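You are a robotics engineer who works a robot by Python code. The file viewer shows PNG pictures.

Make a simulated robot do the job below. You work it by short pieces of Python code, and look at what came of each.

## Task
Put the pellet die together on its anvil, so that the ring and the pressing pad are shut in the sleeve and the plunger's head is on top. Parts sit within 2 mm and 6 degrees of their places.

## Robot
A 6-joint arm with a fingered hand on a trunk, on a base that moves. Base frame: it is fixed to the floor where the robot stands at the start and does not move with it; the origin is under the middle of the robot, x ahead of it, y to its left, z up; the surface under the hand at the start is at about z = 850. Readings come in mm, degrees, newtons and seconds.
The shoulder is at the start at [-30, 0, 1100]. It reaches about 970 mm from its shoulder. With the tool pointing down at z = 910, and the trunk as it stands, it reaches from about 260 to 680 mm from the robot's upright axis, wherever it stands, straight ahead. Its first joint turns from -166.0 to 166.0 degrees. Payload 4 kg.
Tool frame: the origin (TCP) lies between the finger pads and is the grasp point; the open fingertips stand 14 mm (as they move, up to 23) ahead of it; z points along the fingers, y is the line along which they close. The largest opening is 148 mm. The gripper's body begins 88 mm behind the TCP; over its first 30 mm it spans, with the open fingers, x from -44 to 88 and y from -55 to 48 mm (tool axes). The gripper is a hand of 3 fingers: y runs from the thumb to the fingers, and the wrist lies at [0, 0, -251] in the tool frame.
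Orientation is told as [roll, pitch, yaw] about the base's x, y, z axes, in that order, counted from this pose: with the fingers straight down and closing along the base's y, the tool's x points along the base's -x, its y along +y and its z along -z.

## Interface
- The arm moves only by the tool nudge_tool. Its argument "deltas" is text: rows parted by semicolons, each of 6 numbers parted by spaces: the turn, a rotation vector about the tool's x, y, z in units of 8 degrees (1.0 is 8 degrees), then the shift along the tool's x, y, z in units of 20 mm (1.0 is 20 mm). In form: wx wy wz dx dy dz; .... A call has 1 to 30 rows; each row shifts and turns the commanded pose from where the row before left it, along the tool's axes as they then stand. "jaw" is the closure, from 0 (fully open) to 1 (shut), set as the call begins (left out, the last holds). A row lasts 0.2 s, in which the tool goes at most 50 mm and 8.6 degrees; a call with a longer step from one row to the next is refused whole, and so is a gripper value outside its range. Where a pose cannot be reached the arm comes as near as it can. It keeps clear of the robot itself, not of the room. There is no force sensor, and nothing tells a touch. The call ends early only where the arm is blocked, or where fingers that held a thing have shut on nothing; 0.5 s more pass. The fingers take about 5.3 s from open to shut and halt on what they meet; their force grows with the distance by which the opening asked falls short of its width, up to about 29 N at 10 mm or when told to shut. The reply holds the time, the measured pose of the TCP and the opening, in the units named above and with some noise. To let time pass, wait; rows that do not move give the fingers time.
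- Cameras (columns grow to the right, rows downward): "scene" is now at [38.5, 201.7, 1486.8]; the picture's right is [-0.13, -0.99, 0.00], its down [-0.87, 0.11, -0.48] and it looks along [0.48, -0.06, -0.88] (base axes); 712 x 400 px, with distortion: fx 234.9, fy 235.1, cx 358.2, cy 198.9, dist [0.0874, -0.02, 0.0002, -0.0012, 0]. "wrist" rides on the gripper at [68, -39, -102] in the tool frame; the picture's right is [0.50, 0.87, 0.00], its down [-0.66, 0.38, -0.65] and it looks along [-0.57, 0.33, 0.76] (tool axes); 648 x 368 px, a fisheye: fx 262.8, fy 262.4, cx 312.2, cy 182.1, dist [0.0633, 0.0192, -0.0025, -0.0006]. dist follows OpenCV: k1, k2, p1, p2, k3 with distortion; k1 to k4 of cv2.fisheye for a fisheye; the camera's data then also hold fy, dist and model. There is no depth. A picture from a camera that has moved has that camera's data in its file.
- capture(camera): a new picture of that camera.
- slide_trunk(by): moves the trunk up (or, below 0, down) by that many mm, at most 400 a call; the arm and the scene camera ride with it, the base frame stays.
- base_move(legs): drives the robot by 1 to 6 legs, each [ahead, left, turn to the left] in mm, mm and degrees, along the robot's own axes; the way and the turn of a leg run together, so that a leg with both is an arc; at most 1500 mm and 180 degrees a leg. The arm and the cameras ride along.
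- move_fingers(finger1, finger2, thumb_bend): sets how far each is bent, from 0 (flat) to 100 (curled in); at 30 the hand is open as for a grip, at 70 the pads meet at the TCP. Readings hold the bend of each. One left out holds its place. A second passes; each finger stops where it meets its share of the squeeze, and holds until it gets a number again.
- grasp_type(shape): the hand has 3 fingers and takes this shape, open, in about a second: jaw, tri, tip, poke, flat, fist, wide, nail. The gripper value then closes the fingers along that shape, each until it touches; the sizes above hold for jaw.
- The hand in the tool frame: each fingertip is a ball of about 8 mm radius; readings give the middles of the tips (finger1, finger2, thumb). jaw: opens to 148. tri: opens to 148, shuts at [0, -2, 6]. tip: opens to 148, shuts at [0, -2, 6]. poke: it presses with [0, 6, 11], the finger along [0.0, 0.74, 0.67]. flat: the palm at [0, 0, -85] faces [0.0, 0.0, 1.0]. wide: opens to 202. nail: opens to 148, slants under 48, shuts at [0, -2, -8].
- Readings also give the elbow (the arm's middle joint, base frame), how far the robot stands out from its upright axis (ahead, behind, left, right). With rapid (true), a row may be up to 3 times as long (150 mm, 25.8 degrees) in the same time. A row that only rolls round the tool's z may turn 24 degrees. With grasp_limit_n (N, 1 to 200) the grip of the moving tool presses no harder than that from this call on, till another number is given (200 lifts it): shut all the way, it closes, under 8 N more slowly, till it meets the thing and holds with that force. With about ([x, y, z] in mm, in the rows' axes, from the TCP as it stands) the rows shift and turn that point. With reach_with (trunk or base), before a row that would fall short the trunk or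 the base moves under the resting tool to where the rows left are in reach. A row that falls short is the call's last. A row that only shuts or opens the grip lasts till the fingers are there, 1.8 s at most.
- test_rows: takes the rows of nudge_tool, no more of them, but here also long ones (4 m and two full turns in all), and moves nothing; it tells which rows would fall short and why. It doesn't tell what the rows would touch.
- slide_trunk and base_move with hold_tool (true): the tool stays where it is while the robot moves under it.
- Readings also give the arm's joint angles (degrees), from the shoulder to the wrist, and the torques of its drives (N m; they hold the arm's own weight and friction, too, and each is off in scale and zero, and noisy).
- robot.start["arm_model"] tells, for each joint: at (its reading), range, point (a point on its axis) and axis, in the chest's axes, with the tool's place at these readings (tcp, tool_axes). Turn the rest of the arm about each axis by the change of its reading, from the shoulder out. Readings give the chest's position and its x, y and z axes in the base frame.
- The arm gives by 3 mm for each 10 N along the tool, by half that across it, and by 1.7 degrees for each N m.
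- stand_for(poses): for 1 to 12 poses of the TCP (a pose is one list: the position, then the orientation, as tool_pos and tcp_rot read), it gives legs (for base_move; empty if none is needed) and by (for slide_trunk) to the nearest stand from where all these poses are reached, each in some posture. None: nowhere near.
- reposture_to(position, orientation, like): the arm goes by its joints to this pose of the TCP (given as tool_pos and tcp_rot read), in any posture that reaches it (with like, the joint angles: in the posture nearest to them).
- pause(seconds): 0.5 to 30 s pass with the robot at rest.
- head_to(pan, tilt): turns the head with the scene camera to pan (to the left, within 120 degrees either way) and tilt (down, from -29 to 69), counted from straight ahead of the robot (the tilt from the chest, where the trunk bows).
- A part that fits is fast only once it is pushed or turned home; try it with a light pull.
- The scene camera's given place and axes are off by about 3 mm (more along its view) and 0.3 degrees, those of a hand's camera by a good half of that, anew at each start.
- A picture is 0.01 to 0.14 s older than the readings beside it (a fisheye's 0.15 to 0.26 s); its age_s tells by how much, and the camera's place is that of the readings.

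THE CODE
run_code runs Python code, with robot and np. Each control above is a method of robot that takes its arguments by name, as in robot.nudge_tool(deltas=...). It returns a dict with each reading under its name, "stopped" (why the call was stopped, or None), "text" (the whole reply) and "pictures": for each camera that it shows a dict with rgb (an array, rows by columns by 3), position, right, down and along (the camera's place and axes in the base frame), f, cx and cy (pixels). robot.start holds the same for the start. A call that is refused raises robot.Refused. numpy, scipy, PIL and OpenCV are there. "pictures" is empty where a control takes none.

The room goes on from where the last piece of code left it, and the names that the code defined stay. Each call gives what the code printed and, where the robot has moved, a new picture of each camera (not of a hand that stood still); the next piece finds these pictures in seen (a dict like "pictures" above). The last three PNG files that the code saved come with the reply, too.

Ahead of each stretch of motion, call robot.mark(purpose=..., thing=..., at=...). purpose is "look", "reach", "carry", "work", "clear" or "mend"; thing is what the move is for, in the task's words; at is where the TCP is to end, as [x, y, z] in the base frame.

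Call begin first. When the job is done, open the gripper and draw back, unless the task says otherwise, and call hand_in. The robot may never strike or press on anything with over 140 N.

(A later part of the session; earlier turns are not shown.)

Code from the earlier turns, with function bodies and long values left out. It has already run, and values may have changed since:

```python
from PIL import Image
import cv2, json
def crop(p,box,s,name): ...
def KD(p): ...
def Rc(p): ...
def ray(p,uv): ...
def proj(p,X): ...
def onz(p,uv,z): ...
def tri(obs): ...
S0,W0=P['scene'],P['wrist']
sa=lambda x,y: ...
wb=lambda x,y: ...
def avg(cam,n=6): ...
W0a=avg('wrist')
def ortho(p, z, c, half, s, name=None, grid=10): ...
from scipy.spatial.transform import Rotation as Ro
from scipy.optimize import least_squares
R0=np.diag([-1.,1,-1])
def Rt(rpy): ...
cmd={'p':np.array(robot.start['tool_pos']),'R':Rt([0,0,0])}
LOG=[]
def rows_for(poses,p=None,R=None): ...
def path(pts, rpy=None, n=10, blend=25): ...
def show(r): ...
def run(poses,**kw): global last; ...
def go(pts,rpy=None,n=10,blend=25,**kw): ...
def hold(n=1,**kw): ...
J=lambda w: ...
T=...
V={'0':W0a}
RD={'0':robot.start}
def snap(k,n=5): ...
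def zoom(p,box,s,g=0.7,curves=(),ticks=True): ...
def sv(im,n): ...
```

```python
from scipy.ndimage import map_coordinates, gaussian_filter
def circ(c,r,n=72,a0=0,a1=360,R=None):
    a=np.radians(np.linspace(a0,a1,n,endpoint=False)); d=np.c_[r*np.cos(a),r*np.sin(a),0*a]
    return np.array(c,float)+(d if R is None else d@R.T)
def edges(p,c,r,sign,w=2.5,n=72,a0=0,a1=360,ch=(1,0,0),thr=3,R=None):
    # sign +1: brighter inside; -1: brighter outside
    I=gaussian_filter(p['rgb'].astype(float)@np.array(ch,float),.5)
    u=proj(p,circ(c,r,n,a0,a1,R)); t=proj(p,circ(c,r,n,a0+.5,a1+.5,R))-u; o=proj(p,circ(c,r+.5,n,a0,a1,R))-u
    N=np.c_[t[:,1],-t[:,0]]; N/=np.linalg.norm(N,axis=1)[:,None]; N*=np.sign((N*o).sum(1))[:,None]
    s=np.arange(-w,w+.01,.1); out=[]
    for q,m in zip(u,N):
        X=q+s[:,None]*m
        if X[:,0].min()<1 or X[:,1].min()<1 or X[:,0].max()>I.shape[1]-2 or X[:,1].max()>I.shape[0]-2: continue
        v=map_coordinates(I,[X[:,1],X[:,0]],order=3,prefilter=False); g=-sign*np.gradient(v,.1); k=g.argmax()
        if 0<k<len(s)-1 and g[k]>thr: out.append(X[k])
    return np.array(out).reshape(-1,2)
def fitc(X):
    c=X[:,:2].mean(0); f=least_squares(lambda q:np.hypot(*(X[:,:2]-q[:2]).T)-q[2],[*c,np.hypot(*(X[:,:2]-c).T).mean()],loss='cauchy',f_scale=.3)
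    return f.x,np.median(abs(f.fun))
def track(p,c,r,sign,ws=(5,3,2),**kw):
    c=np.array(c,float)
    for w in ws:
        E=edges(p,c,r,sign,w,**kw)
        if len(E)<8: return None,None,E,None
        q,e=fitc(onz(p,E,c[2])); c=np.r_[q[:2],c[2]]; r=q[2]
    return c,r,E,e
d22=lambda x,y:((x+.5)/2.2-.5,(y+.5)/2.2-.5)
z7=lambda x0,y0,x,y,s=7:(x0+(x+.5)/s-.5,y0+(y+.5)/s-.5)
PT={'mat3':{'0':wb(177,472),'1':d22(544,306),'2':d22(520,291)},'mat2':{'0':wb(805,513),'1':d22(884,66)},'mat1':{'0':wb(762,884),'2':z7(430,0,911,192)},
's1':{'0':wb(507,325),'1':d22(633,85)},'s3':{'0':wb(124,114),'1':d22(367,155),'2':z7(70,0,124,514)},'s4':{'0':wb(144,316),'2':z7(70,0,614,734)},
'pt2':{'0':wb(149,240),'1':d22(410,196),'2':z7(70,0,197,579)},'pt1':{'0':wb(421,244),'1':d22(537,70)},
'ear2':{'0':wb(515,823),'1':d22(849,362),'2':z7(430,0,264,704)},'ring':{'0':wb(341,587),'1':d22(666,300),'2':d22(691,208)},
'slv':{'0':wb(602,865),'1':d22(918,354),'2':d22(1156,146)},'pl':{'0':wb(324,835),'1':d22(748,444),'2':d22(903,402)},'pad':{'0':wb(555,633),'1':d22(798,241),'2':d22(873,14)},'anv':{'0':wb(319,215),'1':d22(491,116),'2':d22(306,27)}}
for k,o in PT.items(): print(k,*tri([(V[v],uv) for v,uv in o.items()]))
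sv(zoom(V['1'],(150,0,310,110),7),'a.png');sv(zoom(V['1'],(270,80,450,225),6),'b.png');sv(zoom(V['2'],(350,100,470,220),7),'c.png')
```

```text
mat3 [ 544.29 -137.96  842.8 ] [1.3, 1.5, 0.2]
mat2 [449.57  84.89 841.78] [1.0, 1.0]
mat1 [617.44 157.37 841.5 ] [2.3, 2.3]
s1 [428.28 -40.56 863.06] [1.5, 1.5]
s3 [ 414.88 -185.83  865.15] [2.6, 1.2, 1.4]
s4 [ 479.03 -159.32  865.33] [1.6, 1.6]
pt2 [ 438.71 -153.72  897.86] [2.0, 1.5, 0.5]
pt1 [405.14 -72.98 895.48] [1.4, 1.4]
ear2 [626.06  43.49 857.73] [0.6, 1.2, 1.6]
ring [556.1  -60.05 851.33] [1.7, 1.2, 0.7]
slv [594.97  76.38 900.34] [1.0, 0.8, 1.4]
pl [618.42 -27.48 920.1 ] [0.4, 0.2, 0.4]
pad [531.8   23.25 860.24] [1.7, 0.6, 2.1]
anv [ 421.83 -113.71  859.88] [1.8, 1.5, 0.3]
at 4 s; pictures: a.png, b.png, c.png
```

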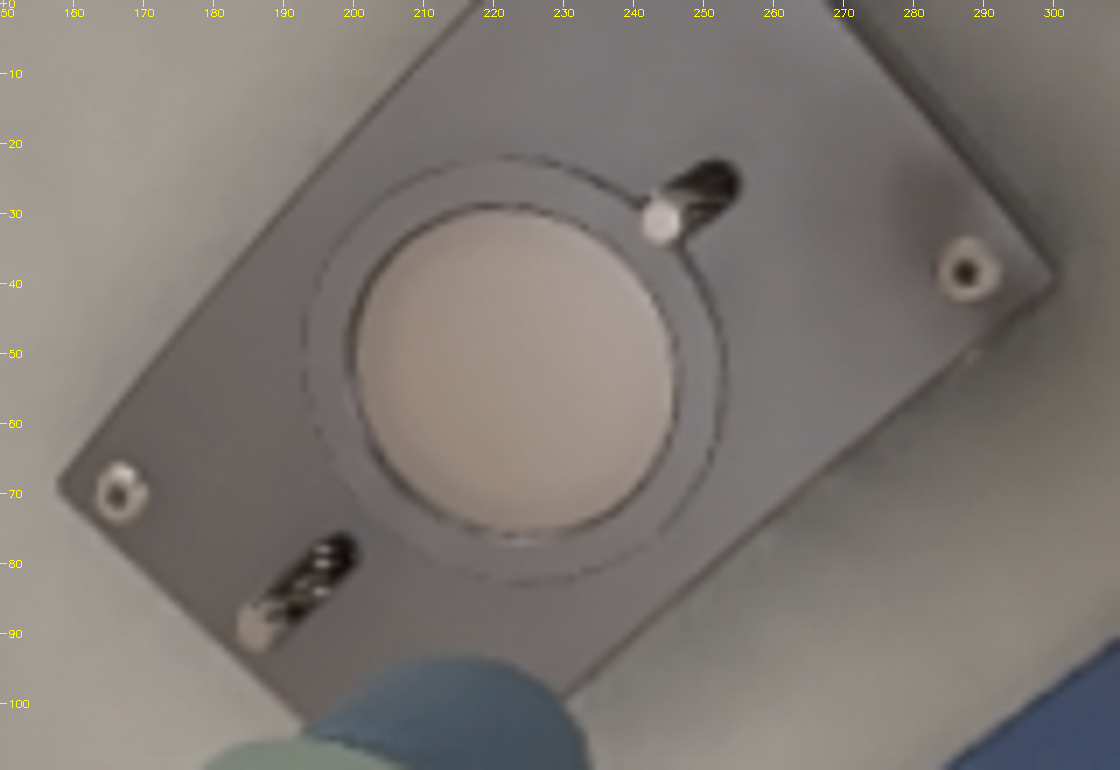

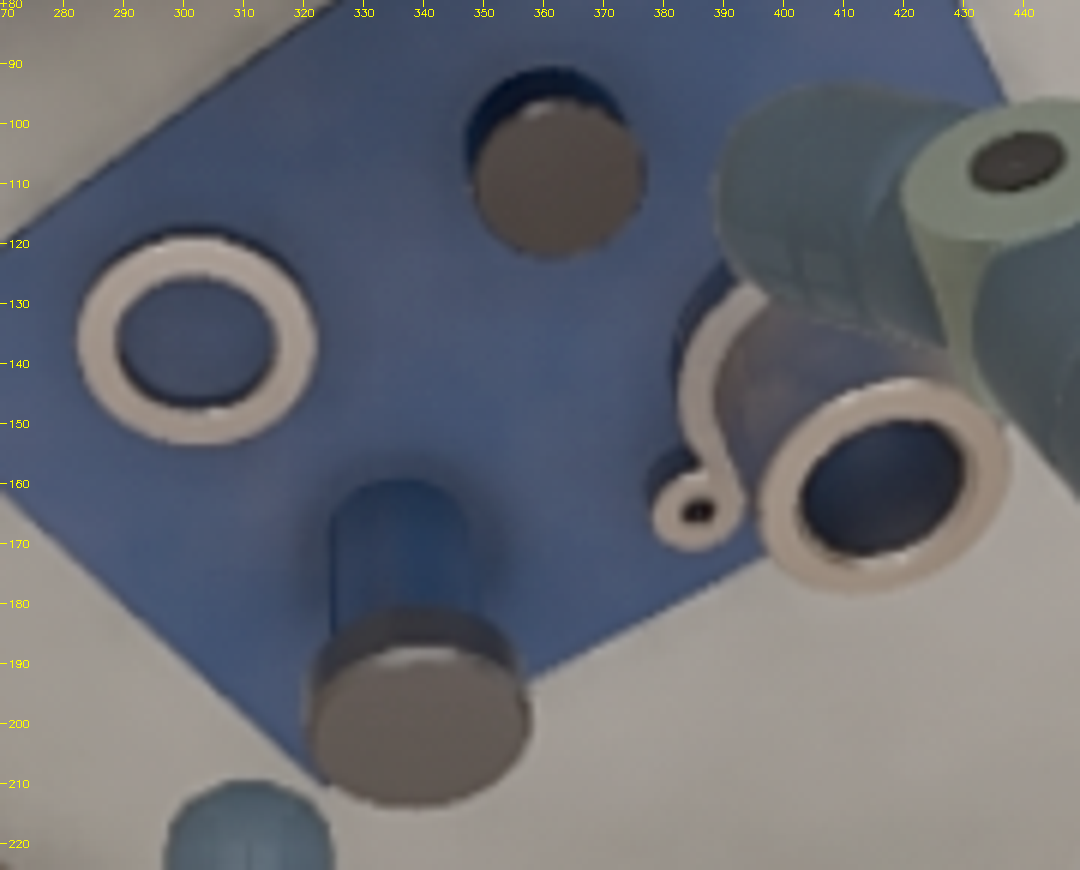

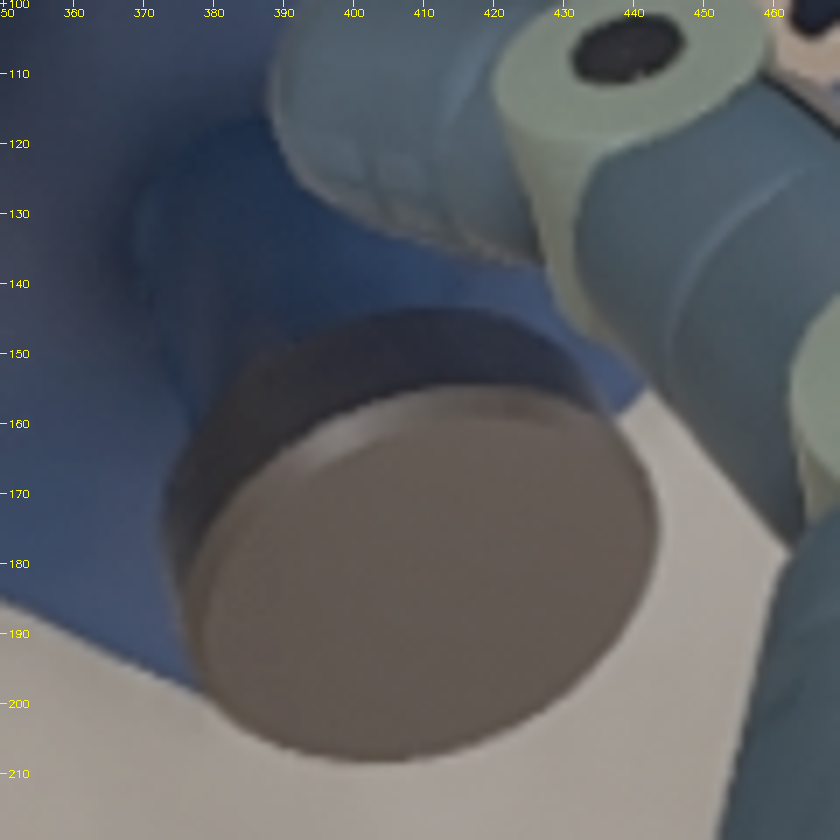

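```python
for k in V:
    R=Rt(RD[k]['tcp_rot']); print(k,R.T@(V[k]['position']-RD[k]['tool_pos']),(Rc(V[k])@R).round(4).tolist())
PT['s1']['1']=z7(150,0,966,273);PT['s3']['1']=z7(150,0,118,496);PT['pt2']['1']=z7(150,0,254,629);PT['pt1']['1']=z7(150,0,660,222)
for k in('ring','slv','pl','pad','anv'): PT.pop(k)
RB=(1,0,-1)
CI={'ringO':dict(c=(556,-60,851),r=26.5,sign=1,ch=(1,0,0)),'ringI':dict(c=(556,-60,851),r=18,sign=-1,ch=(1,0,0)),
'slvI':dict(c=(595,76,899),r=18,sign=-1,ch=(1,0,0)),'slvO':dict(c=(595,76,900),r=27,sign=1,ch=RB),
'pad':dict(c=(532,23,860),r=17.5,sign=1,ch=RB),'anvI':dict(c=(422,-114,862),r=26.5,sign=1,ch=RB)}
ED={}
def addE(k,v,**kw):
    m=CI[k]; c,r,E,e=track(V[v],m['c'],m['r'],m['sign'],ch=m['ch'],thr=1.5,**kw); print(k,v,c,r and round(r,2),len(E),e and round(e,2))
    if c is not None: ED[k,v]=E
for k in CI:
    for v in V: addE(k,v)
def corr(p,m,d=np.zeros(6)):
    q=dict(p); R=Rc(p); q['position']=p['position']+m[:3]@R+d[:3]
    R2=Ro.from_rotvec(m[3:6],degrees=True).as_matrix()@R@Ro.from_rotvec(d[3:],degrees=True).as_matrix()
    q['right'],q['down'],q['along']=R2; return q
def ba(sp=.3,sr=.06):
    global M,C,G
    vs=[v for v in V if any(v in o for o in PT.values()) or any(v==b for a,b in ED)];pk=list(PT);ck=list(CI)
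    x0=np.r_[np.zeros(6+6*len(vs)),np.concatenate([tri([(V[v],uv) for v,uv in PT[k].items()])[0] for k in pk]),np.concatenate([[*CI[k]['c'],CI[k]['r']] for k in ck])]
    o1=6+6*len(vs);o2=o1+3*len(pk)
    def f(x):
        C={v:corr(V[v],x[:6],x[6+6*i:12+6*i]) for i,v in enumerate(vs)}
        r=[x[:6]/[1.7,1.7,2.5,.17,.17,.17],x[6:o1]/np.tile([sp]*3+[sr]*3,len(vs))]
        for i,k in enumerate(pk):
            for v,uv in PT[k].items(): r.append((proj(C[v],x[o1+3*i:o1+3*i+3])[0]-uv)/.4)
        for (k,v),E in ED.items():
            i=ck.index(k);q=x[o2+4*i:o2+4*i+4];X=onz(C[v],E,q[2]);sc=np.linalg.norm(q[:3]-C[v]['position'])/263
            e=(np.hypot(*(X[:,:2]-q[:2]).T)-q[3])/sc; r.append(np.sign(e)*np.sqrt(np.log1p((e/.5)**2))*.5/.9)
        return np.concatenate(r)
    s=least_squares(f,x0); x=s.x; sd=np.sqrt(np.diag(np.linalg.inv(s.jac.T@s.jac))); M=x[:6]
    C={v:corr(V[v],M,x[6+6*i:12+6*i]) for i,v in enumerate(vs)}
    print('cost',round(s.cost,1),'mount',M,sd[:6]); G={}
    for i,v in enumerate(vs): print(v,x[6+6*i:12+6*i])
    for i,k in enumerate(pk): G[k]=x[o1+3*i:o1+3*i+3]; print(k,G[k],sd[o1+3*i:o1+3*i+3],[round(float(np.linalg.norm(proj(C[v],G[k])[0]-uv)),1) for v,uv in PT[k].items()])
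    for i,k in enumerate(ck): G[k]=x[o2+4*i:o2+4*i+4]; print(k,G[k],sd[o2+4*i:o2+4*i+4]); CI[k]['c']=G[k][:3];CI[k]['r']=G[k][3]
ba()
```

```text
0 [  69.1  -38.1 -101.7] [[0.5003, 0.8658, 0.0008], [-0.6557, 0.3795, -0.6527], [-0.5654, 0.3261, 0.7576]]
1 [  68.73  -39.85 -101.09] [[0.5011, 0.8654, -0.001], [-0.6549, 0.3786, -0.6541], [-0.5656, 0.3285, 0.7565]]
2 [  68.34  -38.99 -101.48] [[0.5001, 0.8659, -0.0003], [-0.6554, 0.3783, -0.6536], [-0.5659, 0.3271, 0.7568]]
ringO 0 [558.77 -61.6  851.  ] 26.21 72 0.18
ringO 1 [556.59 -60.43 851.  ] 26.29 72 0.14
ringO 2 [556.96 -60.19 851.  ] 26.56 72 0.08
ringI 0 [558.72 -61.5  851.  ] 18.03 72 0.18
ringI 1 [556.5 -60.4 851. ] 17.92 72 0.13
ringI 2 [556.84 -59.93 851.  ] 18.09 72 0.09
slvI 0 [596.29  76.24 899.  ] 17.85 72 0.28
slvI 1 [596.    76.74 899.  ] 17.86 72 0.17
slvI 2 [598.44  78.06 899.  ] 18.06 70 0.08
slvO 0 [596.56  76.37 900.  ] 27.46 72 0.23
slvO 1 [595.94  76.8  900.  ] 27.3 72 0.15
slvO 2 [598.6   78.22 900.  ] 27.63 71 0.13
pad 0 [532.38  21.85 860.  ] 17.67 72 0.22
pad 1 [531.8   23.28 860.  ] 17.62 72 0.14
pad 2 [532.38  24.8  860.  ] 17.96 40 0.07
anvI 0 [ 423.3  -115.36  862.  ] 26.54 72 0.17
anvI 1 [ 421.34 -112.05  862.  ] 26.15 72 0.14
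anvI 2 [ 421.44 -111.54  862.  ] 26.02 42 0.08
cost 57.8 mount [1.9  0.29 0.51 0.39 0.03 0.05] [1.06 1.43 1.83 0.11 0.13 0.15]
0 [-0.05 -0.   -0.22 -0.05 -0.03  0.16]
1 [ 0.01  0.04  0.43  0.01  0.05 -0.07]
2 [ 0.04 -0.04 -0.21  0.05 -0.05 -0.1 ]
mat3 [ 545.79 -135.38  847.06] [1.09 1.21 2.67] [0.2, 0.6, 0.5]
mat2 [454.71  88.86 834.68] [1.74 1.75 5.54] [0.1, 0.1]
mat1 [624.24 162.29 836.83] [2.01 2.24 3.15] [0.7, 0.3]
s1 [431.83 -38.73 860.17] [1.23 1.02 4.47] [0.3, 0.2]
s3 [ 417.57 -183.61  866.51] [0.79 0.94 2.29] [0.6, 0.3, 0.4]
s4 [ 480.98 -156.86  866.67] [0.86 1.11 2.42] [0.4, 0.2]
pt2 [ 441.34 -152.07  898.94] [0.8  0.88 2.23] [0.1, 0.2, 0.1]
pt1 [407.43 -70.88 895.41] [0.94 1.04 3.44] [0.3, 0.2]
ear2 [632.7   45.82 853.77] [2.73 1.49 3.95] [0.2, 0.3, 0.1]
ringO [557.55 -58.55 856.9   25.87] [1.03 0.96 2.34 0.15]
ringI [557.55 -58.43 856.53  17.64] [1.03 0.96 2.34 0.12]
slvI [601.27  79.21 897.39  18.18] [1.38 1.3  2.37 0.12]
slvO [601.27  79.29 898.54  27.78] [1.37 1.3  2.35 0.16]
pad [534.15  24.33 862.49  17.6 ] [1.1  1.07 2.38 0.11]
anvI [ 424.52 -111.    863.22   26.01] [0.76 0.8  2.2  0.13]
at 4 s; pictures: none, as the robot has not moved
```

```python
r=robot.capture(camera='wrist'); show(r); p=r['pictures']['wrist']; print({k:v for k,v in p.items() if k!='rgb'}); print({k:v for k,v in V['2'].items() if k!='rgb'});print({k:v for k,v in V['1'].items() if k!='rgb'})
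for q in (p,V['2'],seen['wrist']): print(track(q,(556,-60,851),26.5,1)[:2])
```

```text
Traceback (most recent call last):
  File "code9", line 2, in <module>
    r=robot.capture(camera='wrist'); show(r); p=r['pictures']['wrist']; print({k:v for k,v in p.items() if k!='rgb'}); print({k:v for k,v in V['2'].items() if k!='rgb'});print({k:v for k,v in V['1'].items() if k!='rgb'})
                                     ~~~~^^^
  File "code4", line 30, in show
    print('t',r['time'],'stopped',r['stopped'],'pos',r['tool_pos'],'rot',r['tcp_rot'],'cmd',cmd['p'],'w',r['width'],'tips',r['fingertips'],'\n tq',r['joint torques'],'q',r['joint angles'],'chest',r['chest position'])
              ~^^^^^^^^
KeyError: 'time'
at 4 s; pictures: none, as the robot has not moved
```

```python
r=robot.capture(camera='wrist'); print({k:v for k,v in r.items() if k!='pictures'}); p=r['pictures']['wrist']
for q in (p,V['2'],seen['wrist'],last['pictures']['wrist']): print(q['position'],q['along']*100,q['age_s'],track(q,(556,-60,851),26.5,1)[:2])
q=RD['1']['pictures']['wrist'];print(q['position'],track(q,(556,-60,851),26.5,1)[:2])
print(last['text'])
```

```text
{'stopped': None, 'text': 'taken', 'taken': ''}
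Traceback (most recent call last):
  File "code10", line 3, in <module>
    for q in (p,V['2'],seen['wrist'],last['pictures']['wrist']): print(q['position'],q['along']*100,q['age_s'],track(q,(556,-60,851),26.5,1)[:2])
                                     ~~~~~~~~~~~~~~~~^^^^^^^^^
KeyError: 'wrist'
at 4 s; pictures: none, as the robot has not moved
```

```python
for q in (p,V['2'],seen['wrist']): print(q['position'],q['along']*100,q['age_s'],track(q,(556,-60,851),26.5,1)[:2])
print(last['text'])
```

```text
[ 493.8  -13.7 1046.6] [ 51.94 -39.16 -75.95] 0.255 (array([556.97, -60.18, 851.  ]), np.float64(26.55779225936447))
[ 493.8  -13.7 1046.6] [ 51.94 -39.16 -75.95] 0.255 (array([556.96, -60.19, 851.  ]), np.float64(26.556764982845003))
[ 493.8  -13.7 1046.6] [ 51.94 -39.16 -75.95] 0.255 (array([556.96, -60.18, 851.  ]), np.float64(26.55151682702395))
time: 4.3
tool_pos: [556.0, -61.2, 944.8]
tcp_rot: [-0.3, 0.1, -66.8]
width: 84.7
shape: jaw
bend: [47.0, 47.0, 47.0]
fingertips: [[43.8, 24.8, 5.4], [-44.3, 24.5, 5.5], [0.6, -50.3, 6.4]]
joint angles: [6.1, 33.7, 0.0, 80.5, 1.1, 57.4, -29.9]
joint torques: [0.32, -22.96, -0.09, -5.92, 0.09, 0.03, 0.13]
elbow: [248.1, -29.4, 1353.9]
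joints allow a turn about the tool's z of: [200.0, -140.0]
trunk travel left (down, up): [-252.0, 65.0]
robot x, y, heading: [1.1, -0.4, 0.1]
stands out: [626.0, 292.0, 342.0, 260.0]
chest position: [-59.9, 0.3, 1104.6]
chest axes: [[0.9882, 0.0, -0.1532], [0.0, 1.0, 0.0], [0.1532, 0.0, 0.9882]]
head pan, tilt: [-7.3, 61.1]
at 4 s; pictures: none, as the robot has not moved
```

```python
def wait(s=.5):
    global last
    last=robot.pause(seconds=s); show(last)
wait(); snap('2b')
q=V['2b'];print(q['position'],q['along']*100,q['age_s'],track(q,(556,-60,851),26.5,1)[:2])
```

```text
t 4.8 stopped None pos [556.4, -60.0, 946.7] rot [-0.2, 0.0, -66.7] cmd [557. -61. 945.] w 84.7 tips [[43.8, 24.8, 5.4], [-44.3, 24.5, 5.5], [0.6, -50.3, 6.4]] 
 tq [0.23, -22.77, -0.13, -5.91, 0.04, 0.06, 0.06] q [6.1, 33.5, 0.0, 80.6, 1.1, 57.2, -29.9] chest [-60.0, 0.3, 1104.6]
[ 492.7  -12.9 1045.6] [ 52.11 -39.23 -75.8 ] 0.232 (array([553.91, -58.38, 851.  ]), np.float64(27.035046782412138))
at 5 s; pictures: scene, wrist
```

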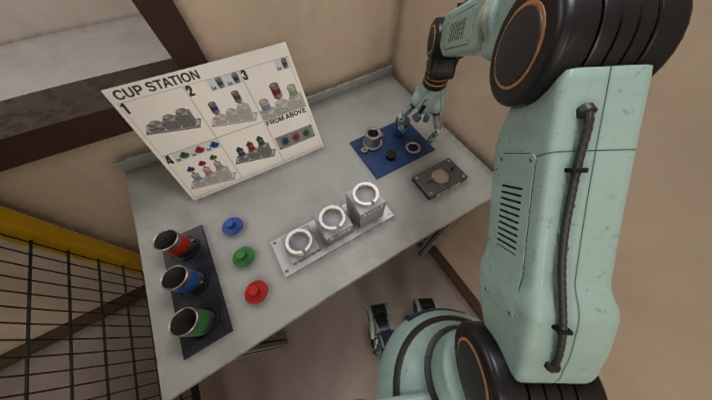

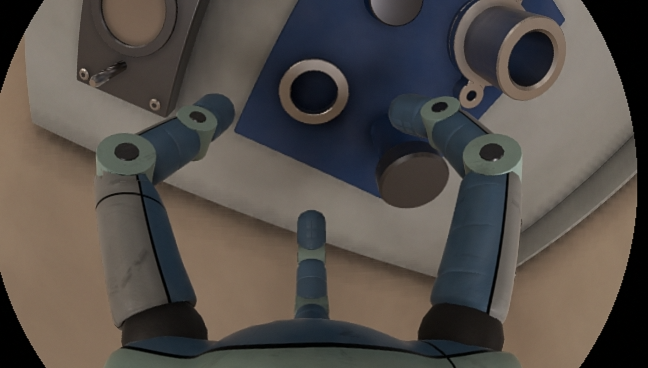

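```python
g=lambda p:cv2.cvtColor(p['rgb'],cv2.COLOR_RGB2GRAY)
for k,o in PT.items():
    if '2' in o:
        n,st,_=cv2.calcOpticalFlowPyrLK(g(V['2']),g(V['2b']),np.float32([o['2']]),None,winSize=(13,13),maxLevel=1); o['2b']=tuple(n[0].astype(float)); print(k,n[0]-o['2'])
for k in CI: addE(k,'2b')
LOOSE={'1','2'}
def ba(sp=.2,sr=.04,verbose=True):
    global M,C,G
    vs=[v for v in V if any(v in o for o in PT.values()) or any(v==b for a,b in ED)];pk=list(PT);ck=list(CI)
    x0=np.r_[np.zeros(6+6*len(vs)),np.concatenate([tri([(V[v],uv) for v,uv in PT[k].items()])[0] for k in pk]),np.concatenate([[*CI[k]['c'],CI[k]['r']] for k in ck])]
    o1=6+6*len(vs);o2=o1+3*len(pk)
    pw=np.concatenate([[4]*3+[.3,.3,1.5] if v in LOOSE else [sp]*3+[sr]*3 for v in vs])
    def f(x):
        C={v:corr(V[v],x[:6],x[6+6*i:12+6*i]) for i,v in enumerate(vs)}
        r=[x[:6]/[1.7,1.7,2.5,.17,.17,.17],x[6:o1]/pw,extra(x[:6])]
        for i,k in enumerate(pk):
            for v,uv in PT[k].items(): r.append((proj(C[v],x[o1+3*i:o1+3*i+3])[0]-uv)/.4)
        for (k,v),E in ED.items():
            i=ck.index(k);q=x[o2+4*i:o2+4*i+4];X=onz(C[v],E,q[2]);sc=np.linalg.norm(q[:3]-C[v]['position'])/263
            e=(np.hypot(*(X[:,:2]-q[:2]).T)-q[3])/sc; r.append(np.sign(e)*np.sqrt(np.log1p((e/.5)**2))*.5/.9)
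        return np.concatenate(r)
    s=least_squares(f,x0,max_nfev=60); x=s.x; sd=np.sqrt(np.diag(np.linalg.inv(s.jac.T@s.jac))); M=x[:6]
    C={v:corr(V[v],M,x[6+6*i:12+6*i]) for i,v in enumerate(vs)}
    print('cost',round(s.cost,1),'mount',M,sd[:6]); G={}
    for i,v in enumerate(vs): print(v,x[6+6*i:12+6*i])
    for i,k in enumerate(pk): G[k]=x[o1+3*i:o1+3*i+3]; print(k,G[k],sd[o1+3*i:o1+3*i+3],[round(float(np.linalg.norm(proj(C[v],G[k])[0]-uv)),1) for v,uv in PT[k].items()])
    for i,k in enumerate(ck): G[k]=x[o2+4*i:o2+4*i+4]; print(k,G[k],sd[o2+4*i:o2+4*i+4]); CI[k]['c']=G[k][:3];CI[k]['r']=G[k][3]
extra=lambda m:np.zeros(0)
ba()
```

```text
mat3 [-1.77 -0.16]
mat1 [ 5.05 -7.82]
s3 [-4.44  1.12]
s4 [-3.52  0.2 ]
pt2 [-5.45  0.92]
ear2 [ 4.02 -4.92]
ringO 2b [552.06 -57.   856.9 ] 26.22 72 0.08
ringI 2b [552.   -56.79 856.53] 17.93 72 0.09
slvI 2b [602.76  78.43 897.39] 19.41 20 0.27
slvO 2b [595.18  84.91 898.54] 28.61 71 0.13
pad 2b [526.75  27.26 862.49] 18.09 34 0.06
anvI 2b [ 417.54 -112.49  863.22] 26.19 40 0.11
cost 64.4 mount [ 1.34  1.67  3.12  0.03 -0.06  0.05] [1.   1.42 1.8  0.11 0.13 0.15]
0 [-0.01  0.03 -0.02 -0.01 -0.01 -0.02]
1 [-3.14 -0.13  2.98  0.08  0.09 -0.68]
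2 [-5.11  1.52  3.2   0.03  0.08 -1.02]
2b [ 0.03 -0.03  0.    0.01 -0.    0.01]
mat3 [ 543.82 -133.46  850.2 ] [0.91 1.08 2.55] [0.5, 0.7, 0.3, 0.5]
mat2 [449.64  86.38 844.67] [1.64 1.64 5.36] [0.0, 0.0]
mat1 [612.44 157.69 848.57] [1.75 2.01 2.9 ] [0.7, 0.1, 0.3]
s1 [429.19 -38.21 867.35] [1.16 0.93 4.47] [0.1, 0.0]
s3 [ 417.47 -182.46  870.02] [0.68 0.82 2.22] [0.2, 0.2, 0.0, 0.1]
s4 [ 479.82 -155.05  870.16] [0.72 1.01 2.35] [0.1, 0.0, 0.1]
pt2 [ 440.85 -150.93  902.5 ] [0.69 0.77 2.17] [0.7, 0.4, 0.2, 0.4]
pt1 [405.77 -69.9  902.14] [0.86 0.97 3.46] [0.1, 0.1]
ear2 [622.24  46.   864.16] [2.23 1.35 3.46] [0.2, 0.4, 0.2, 0.1]
ringO [554.13 -56.78 860.54  25.57] [0.89 0.84 2.28 0.14]
ringI [554.02 -56.57 860.42  17.43] [0.9  0.84 2.29 0.11]
slvI [593.04  78.46 904.34  17.67] [1.3  1.17 2.33 0.12]
slvO [592.86  78.44 905.65  26.97] [1.25 1.16 2.29 0.14]
pad [528.96  24.56 868.86  17.25] [0.98 0.96 2.3  0.1 ]
anvI [ 423.29 -110.18  867.59   25.73] [0.64 0.68 2.15 0.12]
at 5 s; pictures: none, as the robot has not moved
```

```python
a_=np.radians(40.78); 
RCT=np.array([[.5,.8660,0],[-.8660*np.cos(a_),.5*np.cos(a_),-np.sin(a_)],[-.8660*np.sin(a_),.5*np.sin(a_),np.cos(a_)]]); TCT=np.array([68.2,-39.,-101.7])
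def toolpose(p):
    R=Rc(p).T@RCT; return p['position']-R@TCT,R
def toolcam(p,m=None):
    q=dict(p);q['position']=TCT.copy();q['right'],q['down'],q['along']=RCT
    return corr(q,M if m is None else m)
for k in V:
    t,R=toolpose(V[k]); print(k,t,Ro.from_matrix(R@R0).as_euler('xyz',degrees=True),RD[k]['tool_pos'])
def sil(p,c,r,n=60):
    d=np.array(c)-p['position'];L=np.linalg.norm(d);d/=L;u=np.cross(d,[0,0,1.]);u/=np.linalg.norm(u);v=np.cross(d,u);a=np.linspace(0,6.283,n)[:,None]
    return np.array(c)-d*r*r/L+r*np.sqrt(1-(r/L)**2)*(np.cos(a)*u+np.sin(a)*v)
FD=np.array([[.866,.5,0],[-.866,.5,0],[0,-1,0]])
for m,n in((np.zeros(6),'a.png'),(M,'b.png')):
    q=toolcam(V['1'],m); sv(zoom(q,(160,80,470,260),4.5,curves=[sil(q,d*50.4+[0,0,6],8) for d in FD]),n)
```

```text
0 [ 343.97   26.53 1198.06] [-0.06  0.01  0.02] [344.9, 25.7, 1198.1]
1 [ 461.8   -21.05 1049.98] [ -0.22  -0.03 -44.93] [462.6, -21.0, 1050.5]
2 [556.03 -61.07 944.63] [ -0.27   0.08 -66.79] [556.0, -61.2, 944.8]
2b [555.15 -60.37 943.81] [ -0.19  -0.03 -66.76] [556.4, -60.0, 946.7]
at 5 s; pictures: a.png, b.png
```

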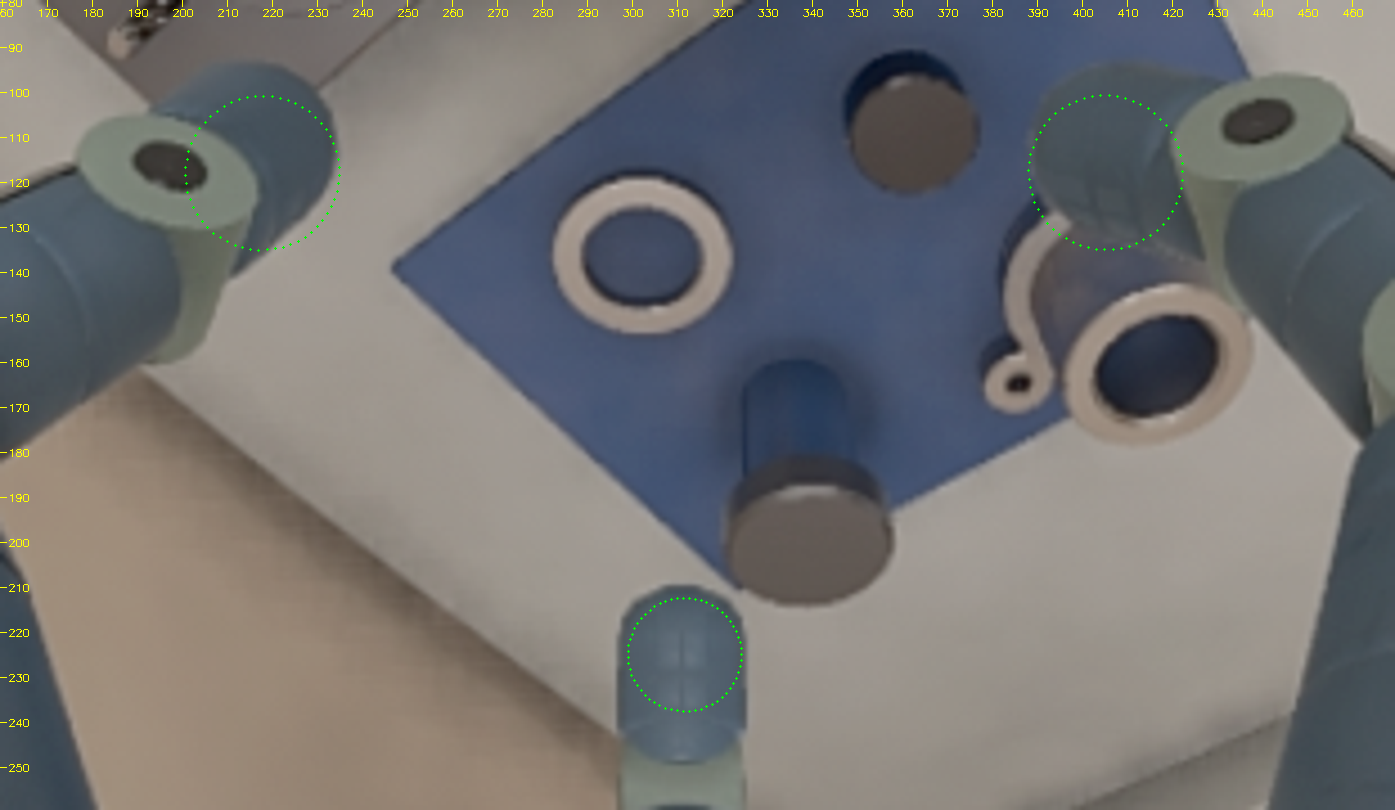

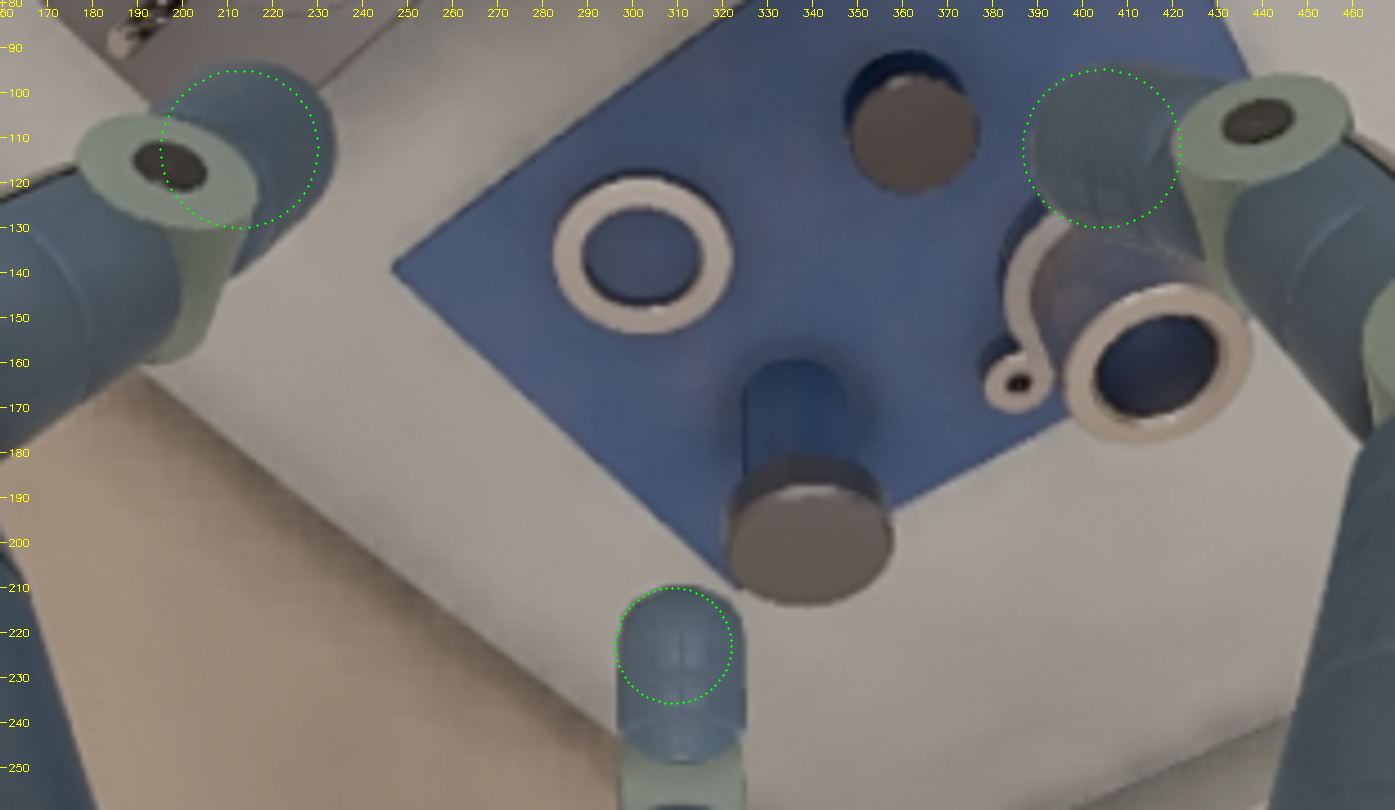

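```python
robot.mark(purpose='reach',thing='ring',at=[555,-57,867])
go([(555.5,-57.7,884)],n=6,jaw=J(66)); wait(); snap('3')
def tp(k):
    t,R=toolpose(V[k]); print('tool by camera',t,Ro.from_matrix(R@R0).as_euler('xyz',degrees=True))
tp('3')
def addE(k,v,**kw):
    m=CI[k]; c,r,E,e=track(corr(V[v],M),m['c'],m['r'],m['sign'],ch=m['ch'],thr=1.5,**kw); print(k,v,c,r and round(r,2),len(E),e and round(e,2))
    if c is not None: ED[k,v]=E
addE('ringO','3');addE('ringI','3');addE('slvI','2b')
sv(zoom(corr(V['3'],M),(180,60,450,250),5,curves=[circ((*G['ringO'][:2],852),G['ringO'][3]),circ((*G['ringO'][:2],852),G['ringI'][3])]),'a.png')
sv(zoom(V['3'],(0,0,648,368),2.2),'b.png')
```

```text
t 6.3 stopped None pos [554.3, -56.6, 883.2] rot [-0.2, 0.0, -66.7] cmd [555.5 -57.7 884. ] w 66.8 tips [[34.7, 19.5, 7.0], [-34.8, 19.8, 5.9], [-0.2, -40.7, 4.8]] 
 tq [0.93, -22.41, 0.0, -5.97, 0.1, 0.05, 0.05] q [5.6, 38.3, 0.0, 83.0, 1.1, 50.0, -29.6] chest [-60.0, 0.3, 1104.6]
t 6.8 stopped None pos [554.2, -56.9, 883.3] rot [-0.2, 0.0, -66.7] cmd [555.5 -57.7 884. ] w 67.0 tips [[34.7, 19.5, 7.0], [-37.0, 20.2, 5.8], [-0.2, -40.7, 4.8]] 
 tq [0.24, -23.05, -0.12, -5.57, 0.06, 0.08, 0.11] q [5.7, 38.3, 0.0, 83.0, 1.1, 50.0, -29.6] chest [-60.1, 0.3, 1104.6]
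tool by camera [553.83 -57.07 882.66] [ -0.15  -0.06 -66.75]
ringO 3 [554.75 -56.91 860.54] 25.74 72 0.11
ringI 3 [554.71 -57.   860.42] 17.53 72 0.07
slvI 2b [592.9   78.58 904.34] 17.67 70 0.12
at 7 s; pictures: scene, wrist, a.png, b.png
```

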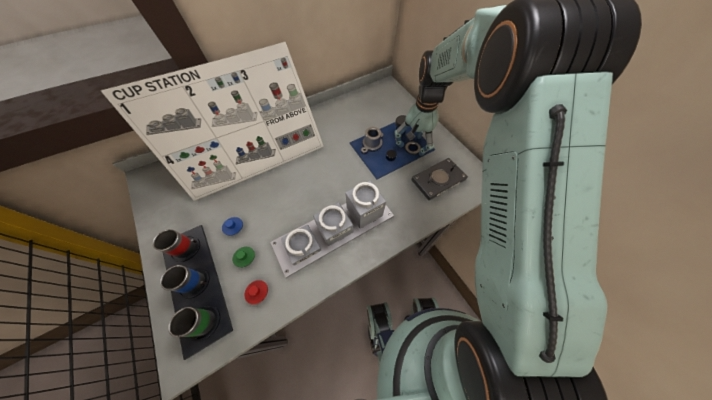

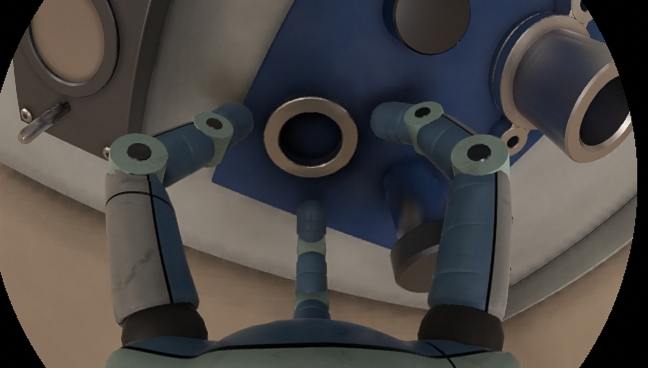

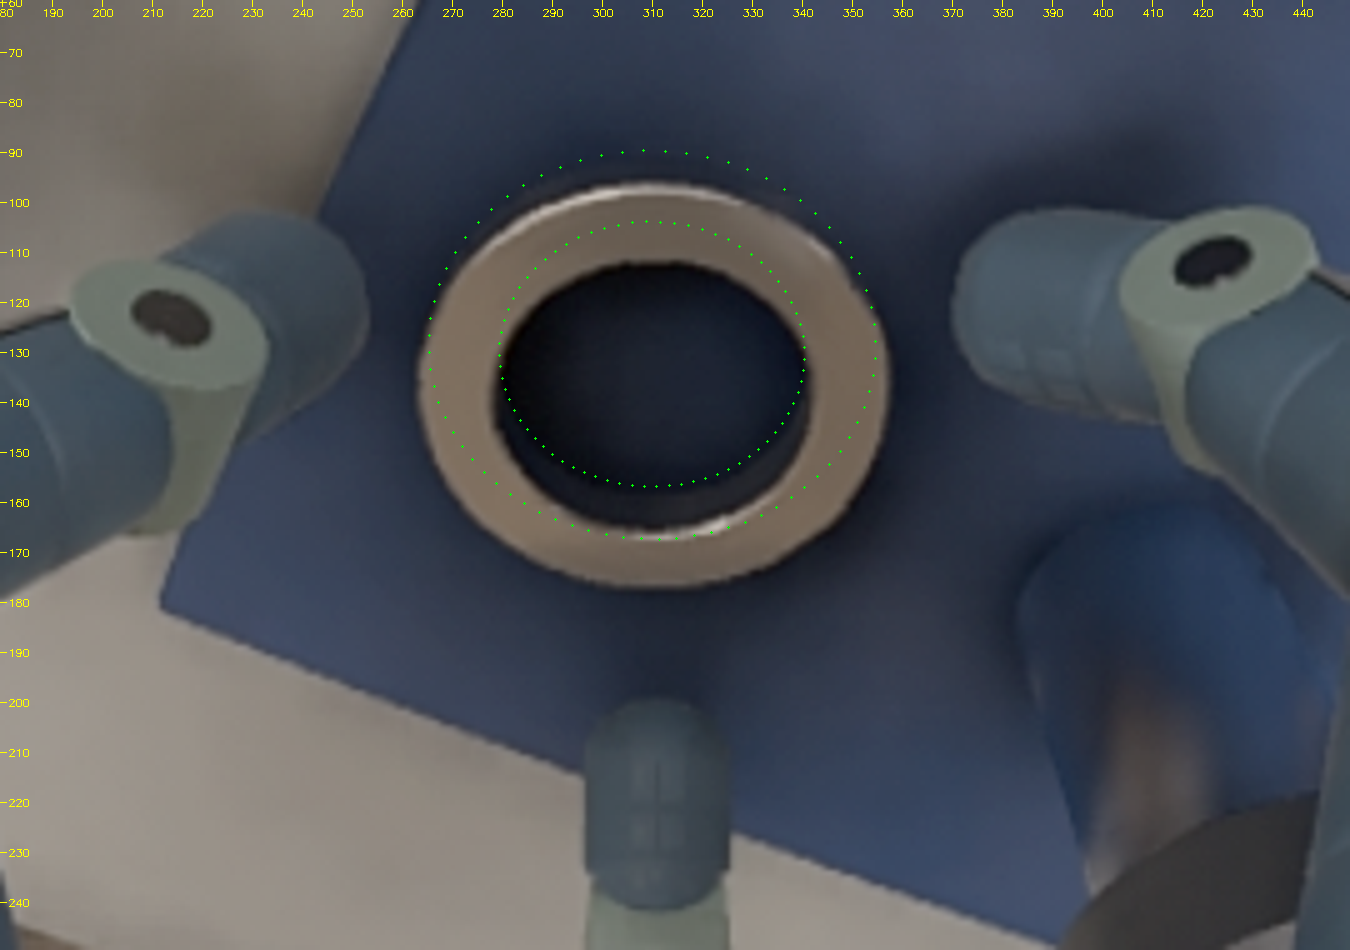

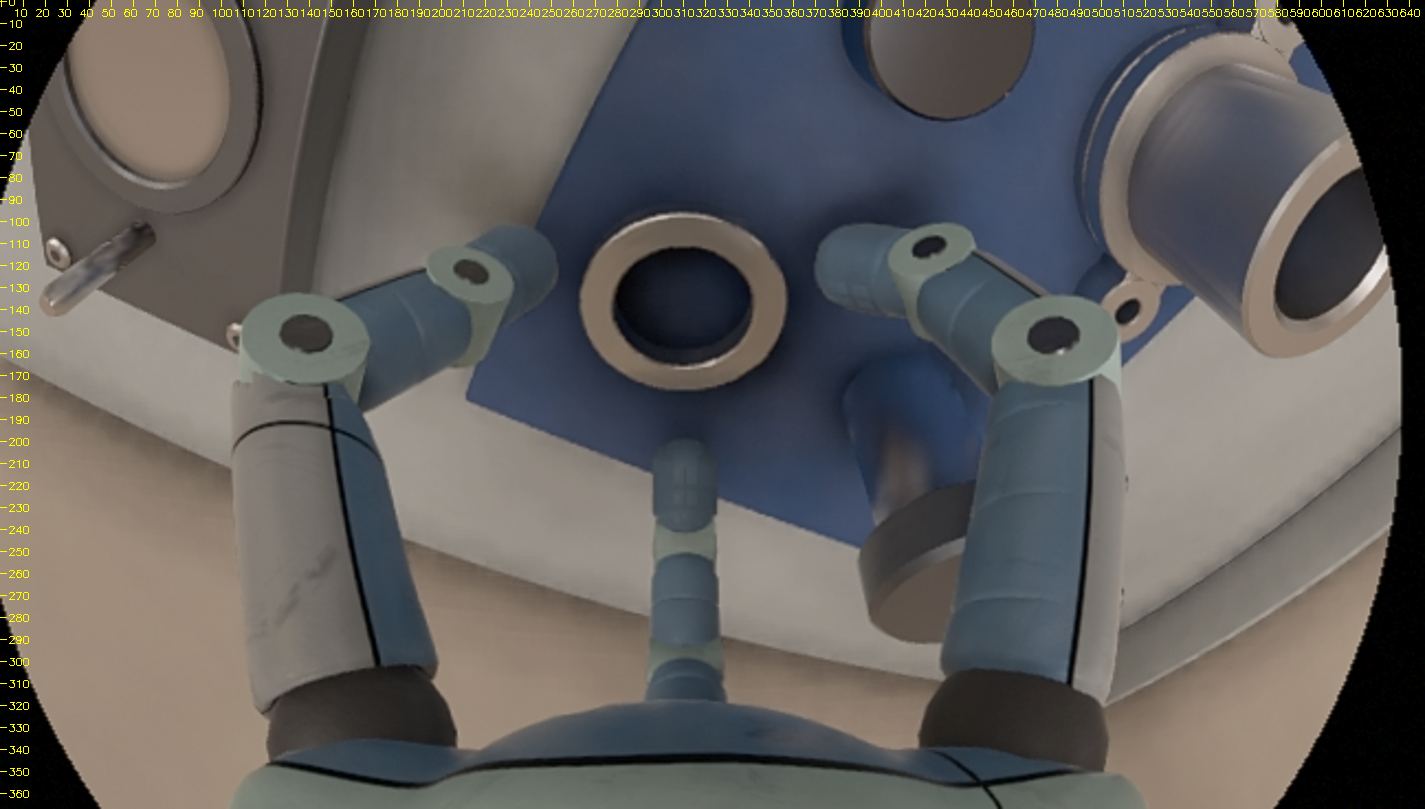

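```python
def radial_edges(p,c,r0,r1,a0,a1,n=30):
    I=gaussian_filter(p['rgb'].astype(float),(.5,.5,0)); s=np.arange(r0,r1,.1); out=[]
    for a in np.radians(np.linspace(a0,a1,n)):
        X=np.array(c)+s[:,None]*[np.cos(a),-np.sin(a)]
        v=np.array([map_coordinates(I[...,j],[X[:,1],X[:,0]],order=3,prefilter=False) for j in range(3)]); gg=np.linalg.norm(np.gradient(v,.1,axis=1),axis=0);k=gg.argmax()
        if 0<k<len(s)-1 and gg[k]>4: out.append(X[k])
    return np.array(out)
m0=np.array([.4,1.5,1,0,0,0]);TE=[];tiles=[]
for v,r in(('0',82.05),('1',50.35),('3',41.4)):
    q=toolcam(V[v],m0);row=[]
    for i,d in enumerate(FD):
        c=proj(q,d*r+[0,0,6])[0];rp=8.6*263/np.linalg.norm(d*r+[0,0,6]-q['position'])
        ang={0:(60,190) if v=='0' else (100,230),1:(10,170),2:(-10,120) if v=='0' else (-40,100)}[i]
        E=radial_edges(V[v],c,rp-3.5,rp+3.5,*ang);TE.append((v,d,r,E))
        b=(int(c[0])-30,int(c[1])-30,int(c[0])+30,int(c[1])+30);im=zoom(q,b,6,ticks=False)
        for e in E: cv2.circle(im,tuple(((e-b[:2]+.5)*6).astype(int).tolist()),1,(255,0,0),-1)
        row.append(im)
    tiles.append(np.hstack(row))
sv(np.vstack(tiles),'a.png')
def tipres(m,a,b):
    r=[]
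    for v,d,rr,E in TE:
        q=toolcam(V[v],m);B=np.array([d/a,np.cross(d,[0,0,1])/b,[0,0,1/a]]);D=ray(q,E)@B.T;D/=np.linalg.norm(D,axis=1)[:,None]
        r.append((np.linalg.norm(np.cross(D,B@(d*rr+[0,0,6]-q['position'])),axis=1)-1)*8.5)
    return np.concatenate(r)
s=least_squares(lambda x:np.r_[tipres(x[:6],*x[6:])/.3,x[:6]/[1.7,1.7,2.5,.1,.1,.1]],[*m0,8.5,9],loss='soft_l1');print(s.x,np.std(s.fun)*.3,np.sqrt(np.diag(np.linalg.inv(s.jac.T@s.jac))))
PT['mat3']['3']=z7(180,60,159,607,5)
addE('pad','3');addE('anvI','3');addE('slvI','3',a0=0,a1=360);ED.pop(('slvI','3'),None)
ba()
```

```text
[-0.17  1.55  1.57  0.08 -0.15  0.16  8.46  9.11] 0.3725837469403835 [0.39 0.2  0.25 0.07 0.15 0.08 0.1  0.08]
pad 3 [529.59  25.07 868.86] 17.44 44 0.05
anvI 3 [ 423.55 -111.25  867.59] 25.24 49 0.12
slvI 3 [595.55  79.77 904.34] 17.36 52 0.13
cost 71.9 mount [ 0.47  1.78  3.31 -0.01 -0.07  0.04] [0.85 1.41 1.76 0.09 0.13 0.14]
0 [-0.    0.03 -0.06 -0.01 -0.01 -0.02]
1 [-2.91 -0.07  2.92  0.08  0.1  -0.69]
2 [-5.03  1.61  3.44  0.05  0.11 -1.  ]
2b [ 0.13 -0.02  0.23  0.01  0.01  0.03]
3 [-0.11 -0.01 -0.19  0.   -0.02 -0.01]
mat3 [ 542.87 -133.21  852.18] [0.77 0.96 2.29] [0.4, 0.7, 0.5, 0.4, 0.4]
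mat2 [449.69  85.54 844.99] [1.62 1.56 5.35] [0.1, 0.0]
mat1 [611.98 156.62 849.23] [1.69 1.92 2.86] [0.7, 0.1, 0.3]
s1 [429.22 -38.85 867.9 ] [1.14 0.86 4.46] [0.1, 0.0]
s3 [ 417.43 -182.6   870.69] [0.65 0.8  2.19] [0.2, 0.3, 0.1, 0.1]
s4 [ 479.58 -155.3   870.82] [0.67 0.99 2.32] [0.2, 0.0, 0.1]
pt2 [ 440.76 -151.15  903.12] [0.66 0.74 2.15] [0.6, 0.3, 0.2, 0.3]
pt1 [405.87 -70.47 902.65] [0.84 0.92 3.45] [0.1, 0.1]
ear2 [621.68  45.13 864.82] [2.18 1.28 3.43] [0.2, 0.4, 0.2, 0.1]
ringO [553.69 -57.32 861.26  25.5 ] [0.79 0.79 2.16 0.11]
ringI [553.32 -57.04 861.81  17.3 ] [0.8  0.79 2.17 0.09]
slvI [592.46  77.46 905.    17.62] [1.2  1.07 2.26 0.1 ]
slvO [592.38  77.48 906.22  26.91] [1.18 1.06 2.24 0.13]
pad [528.39  23.7  870.38  17.19] [0.9  0.85 2.18 0.08]
anvI [ 423.29 -110.69  868.18   25.56] [0.62 0.63 2.1  0.11]
at 7 s; pictures: a.png
```

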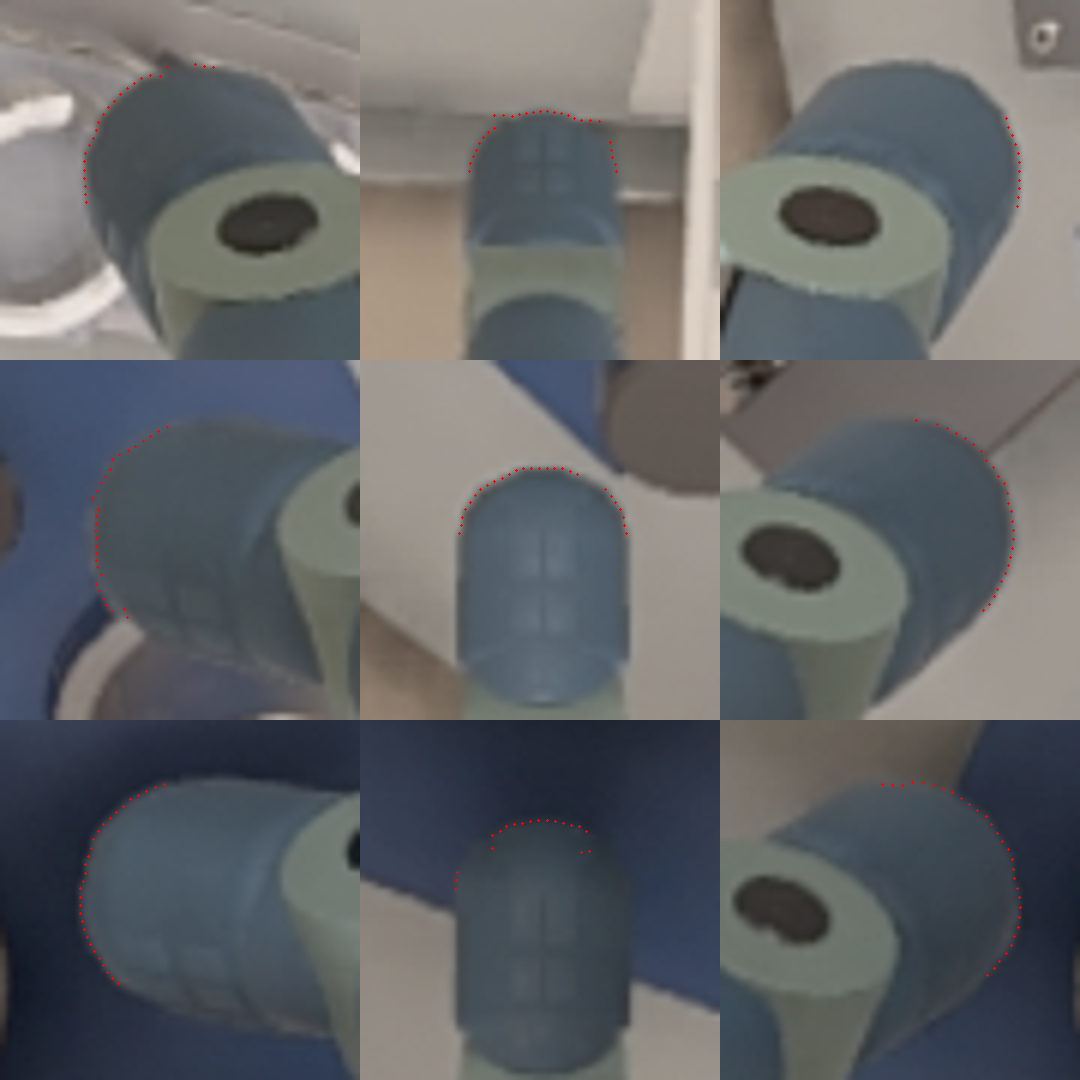

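```python
MT=s.x[:6].copy()
extra=lambda m:np.r_[tipres(m,8.46,9.11)/1.0]
ba()
c=G['ringI']
im=zoom(C['3'],(250,80,370,190),9,g=.45,curves=[circ((*c[:2],c[2]-8),c[3],36),circ((*c[:2],c[2]-8),G['ringO'][3],36)]);sv(im,'a.png')
print(onz(C['3'],PT['mat3']['3'],853))
sv(zoom(C['3'],(0,0,170,160),6),'b.png');sv(zoom(C['3'],(370,0,640,170),5),'c.png')
```

```text
cost 89.3 mount [-0.46  1.73  1.77  0.   -0.25  0.1 ] [0.19 0.2  0.28 0.06 0.07 0.08]
0 [-0.05  0.06 -0.09 -0.02 -0.03 -0.02]
1 [-2.89 -0.2   2.72  0.08  0.1  -0.69]
2 [-5.02  1.52  3.41  0.05  0.1  -1.01]
2b [ 0.13 -0.06  0.22  0.01  0.01  0.03]
3 [-0.06 -0.   -0.15  0.01 -0.02 -0.02]
mat3 [ 541.95 -132.87  853.43] [0.43 0.7  0.99] [0.5, 0.7, 0.5, 0.5, 0.4]
mat2 [448.29  85.34 846.55] [1.37 1.38 4.96] [0.1, 0.0]
mat1 [610.15 156.78 850.95] [1.26 1.57 1.92] [0.7, 0.1, 0.3]
s1 [428.15 -38.95 869.46] [0.94 0.62 3.96] [0.1, 0.0]
s3 [ 416.82 -182.55  871.77] [0.39 0.65 0.78] [0.2, 0.3, 0.1, 0.2]
s4 [ 478.79 -155.11  872.  ] [0.34 0.84 1.09] [0.2, 0.0, 0.1]
pt2 [ 439.99 -151.09  904.26] [0.34 0.55 0.65] [0.6, 0.3, 0.2, 0.3]
pt1 [404.93 -70.61 904.16] [0.59 0.76 2.76] [0.1, 0.1]
ear2 [620.12  45.44 866.4 ] [1.97 0.86 2.7 ] [0.2, 0.4, 0.2, 0.1]
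ringO [552.55 -57.05 862.58  25.47] [0.34 0.27 0.63 0.1 ]
ringI [552.18 -56.78 863.14  17.28] [0.35 0.28 0.66 0.08]
slvI [590.76  77.55 906.62  17.6 ] [0.61 0.47 0.78 0.1 ]
slvO [590.69  77.56 907.84  26.87] [0.59 0.44 0.74 0.13]
pad [527.03  23.77 871.85  17.16] [0.35 0.25 0.66 0.08]
anvI [ 422.47 -110.76  869.29   25.51] [0.27 0.34 0.48 0.1 ]
[[ 541.89 -133.46  853.  ]]
at 7 s; pictures: a.png, b.png, c.png
```

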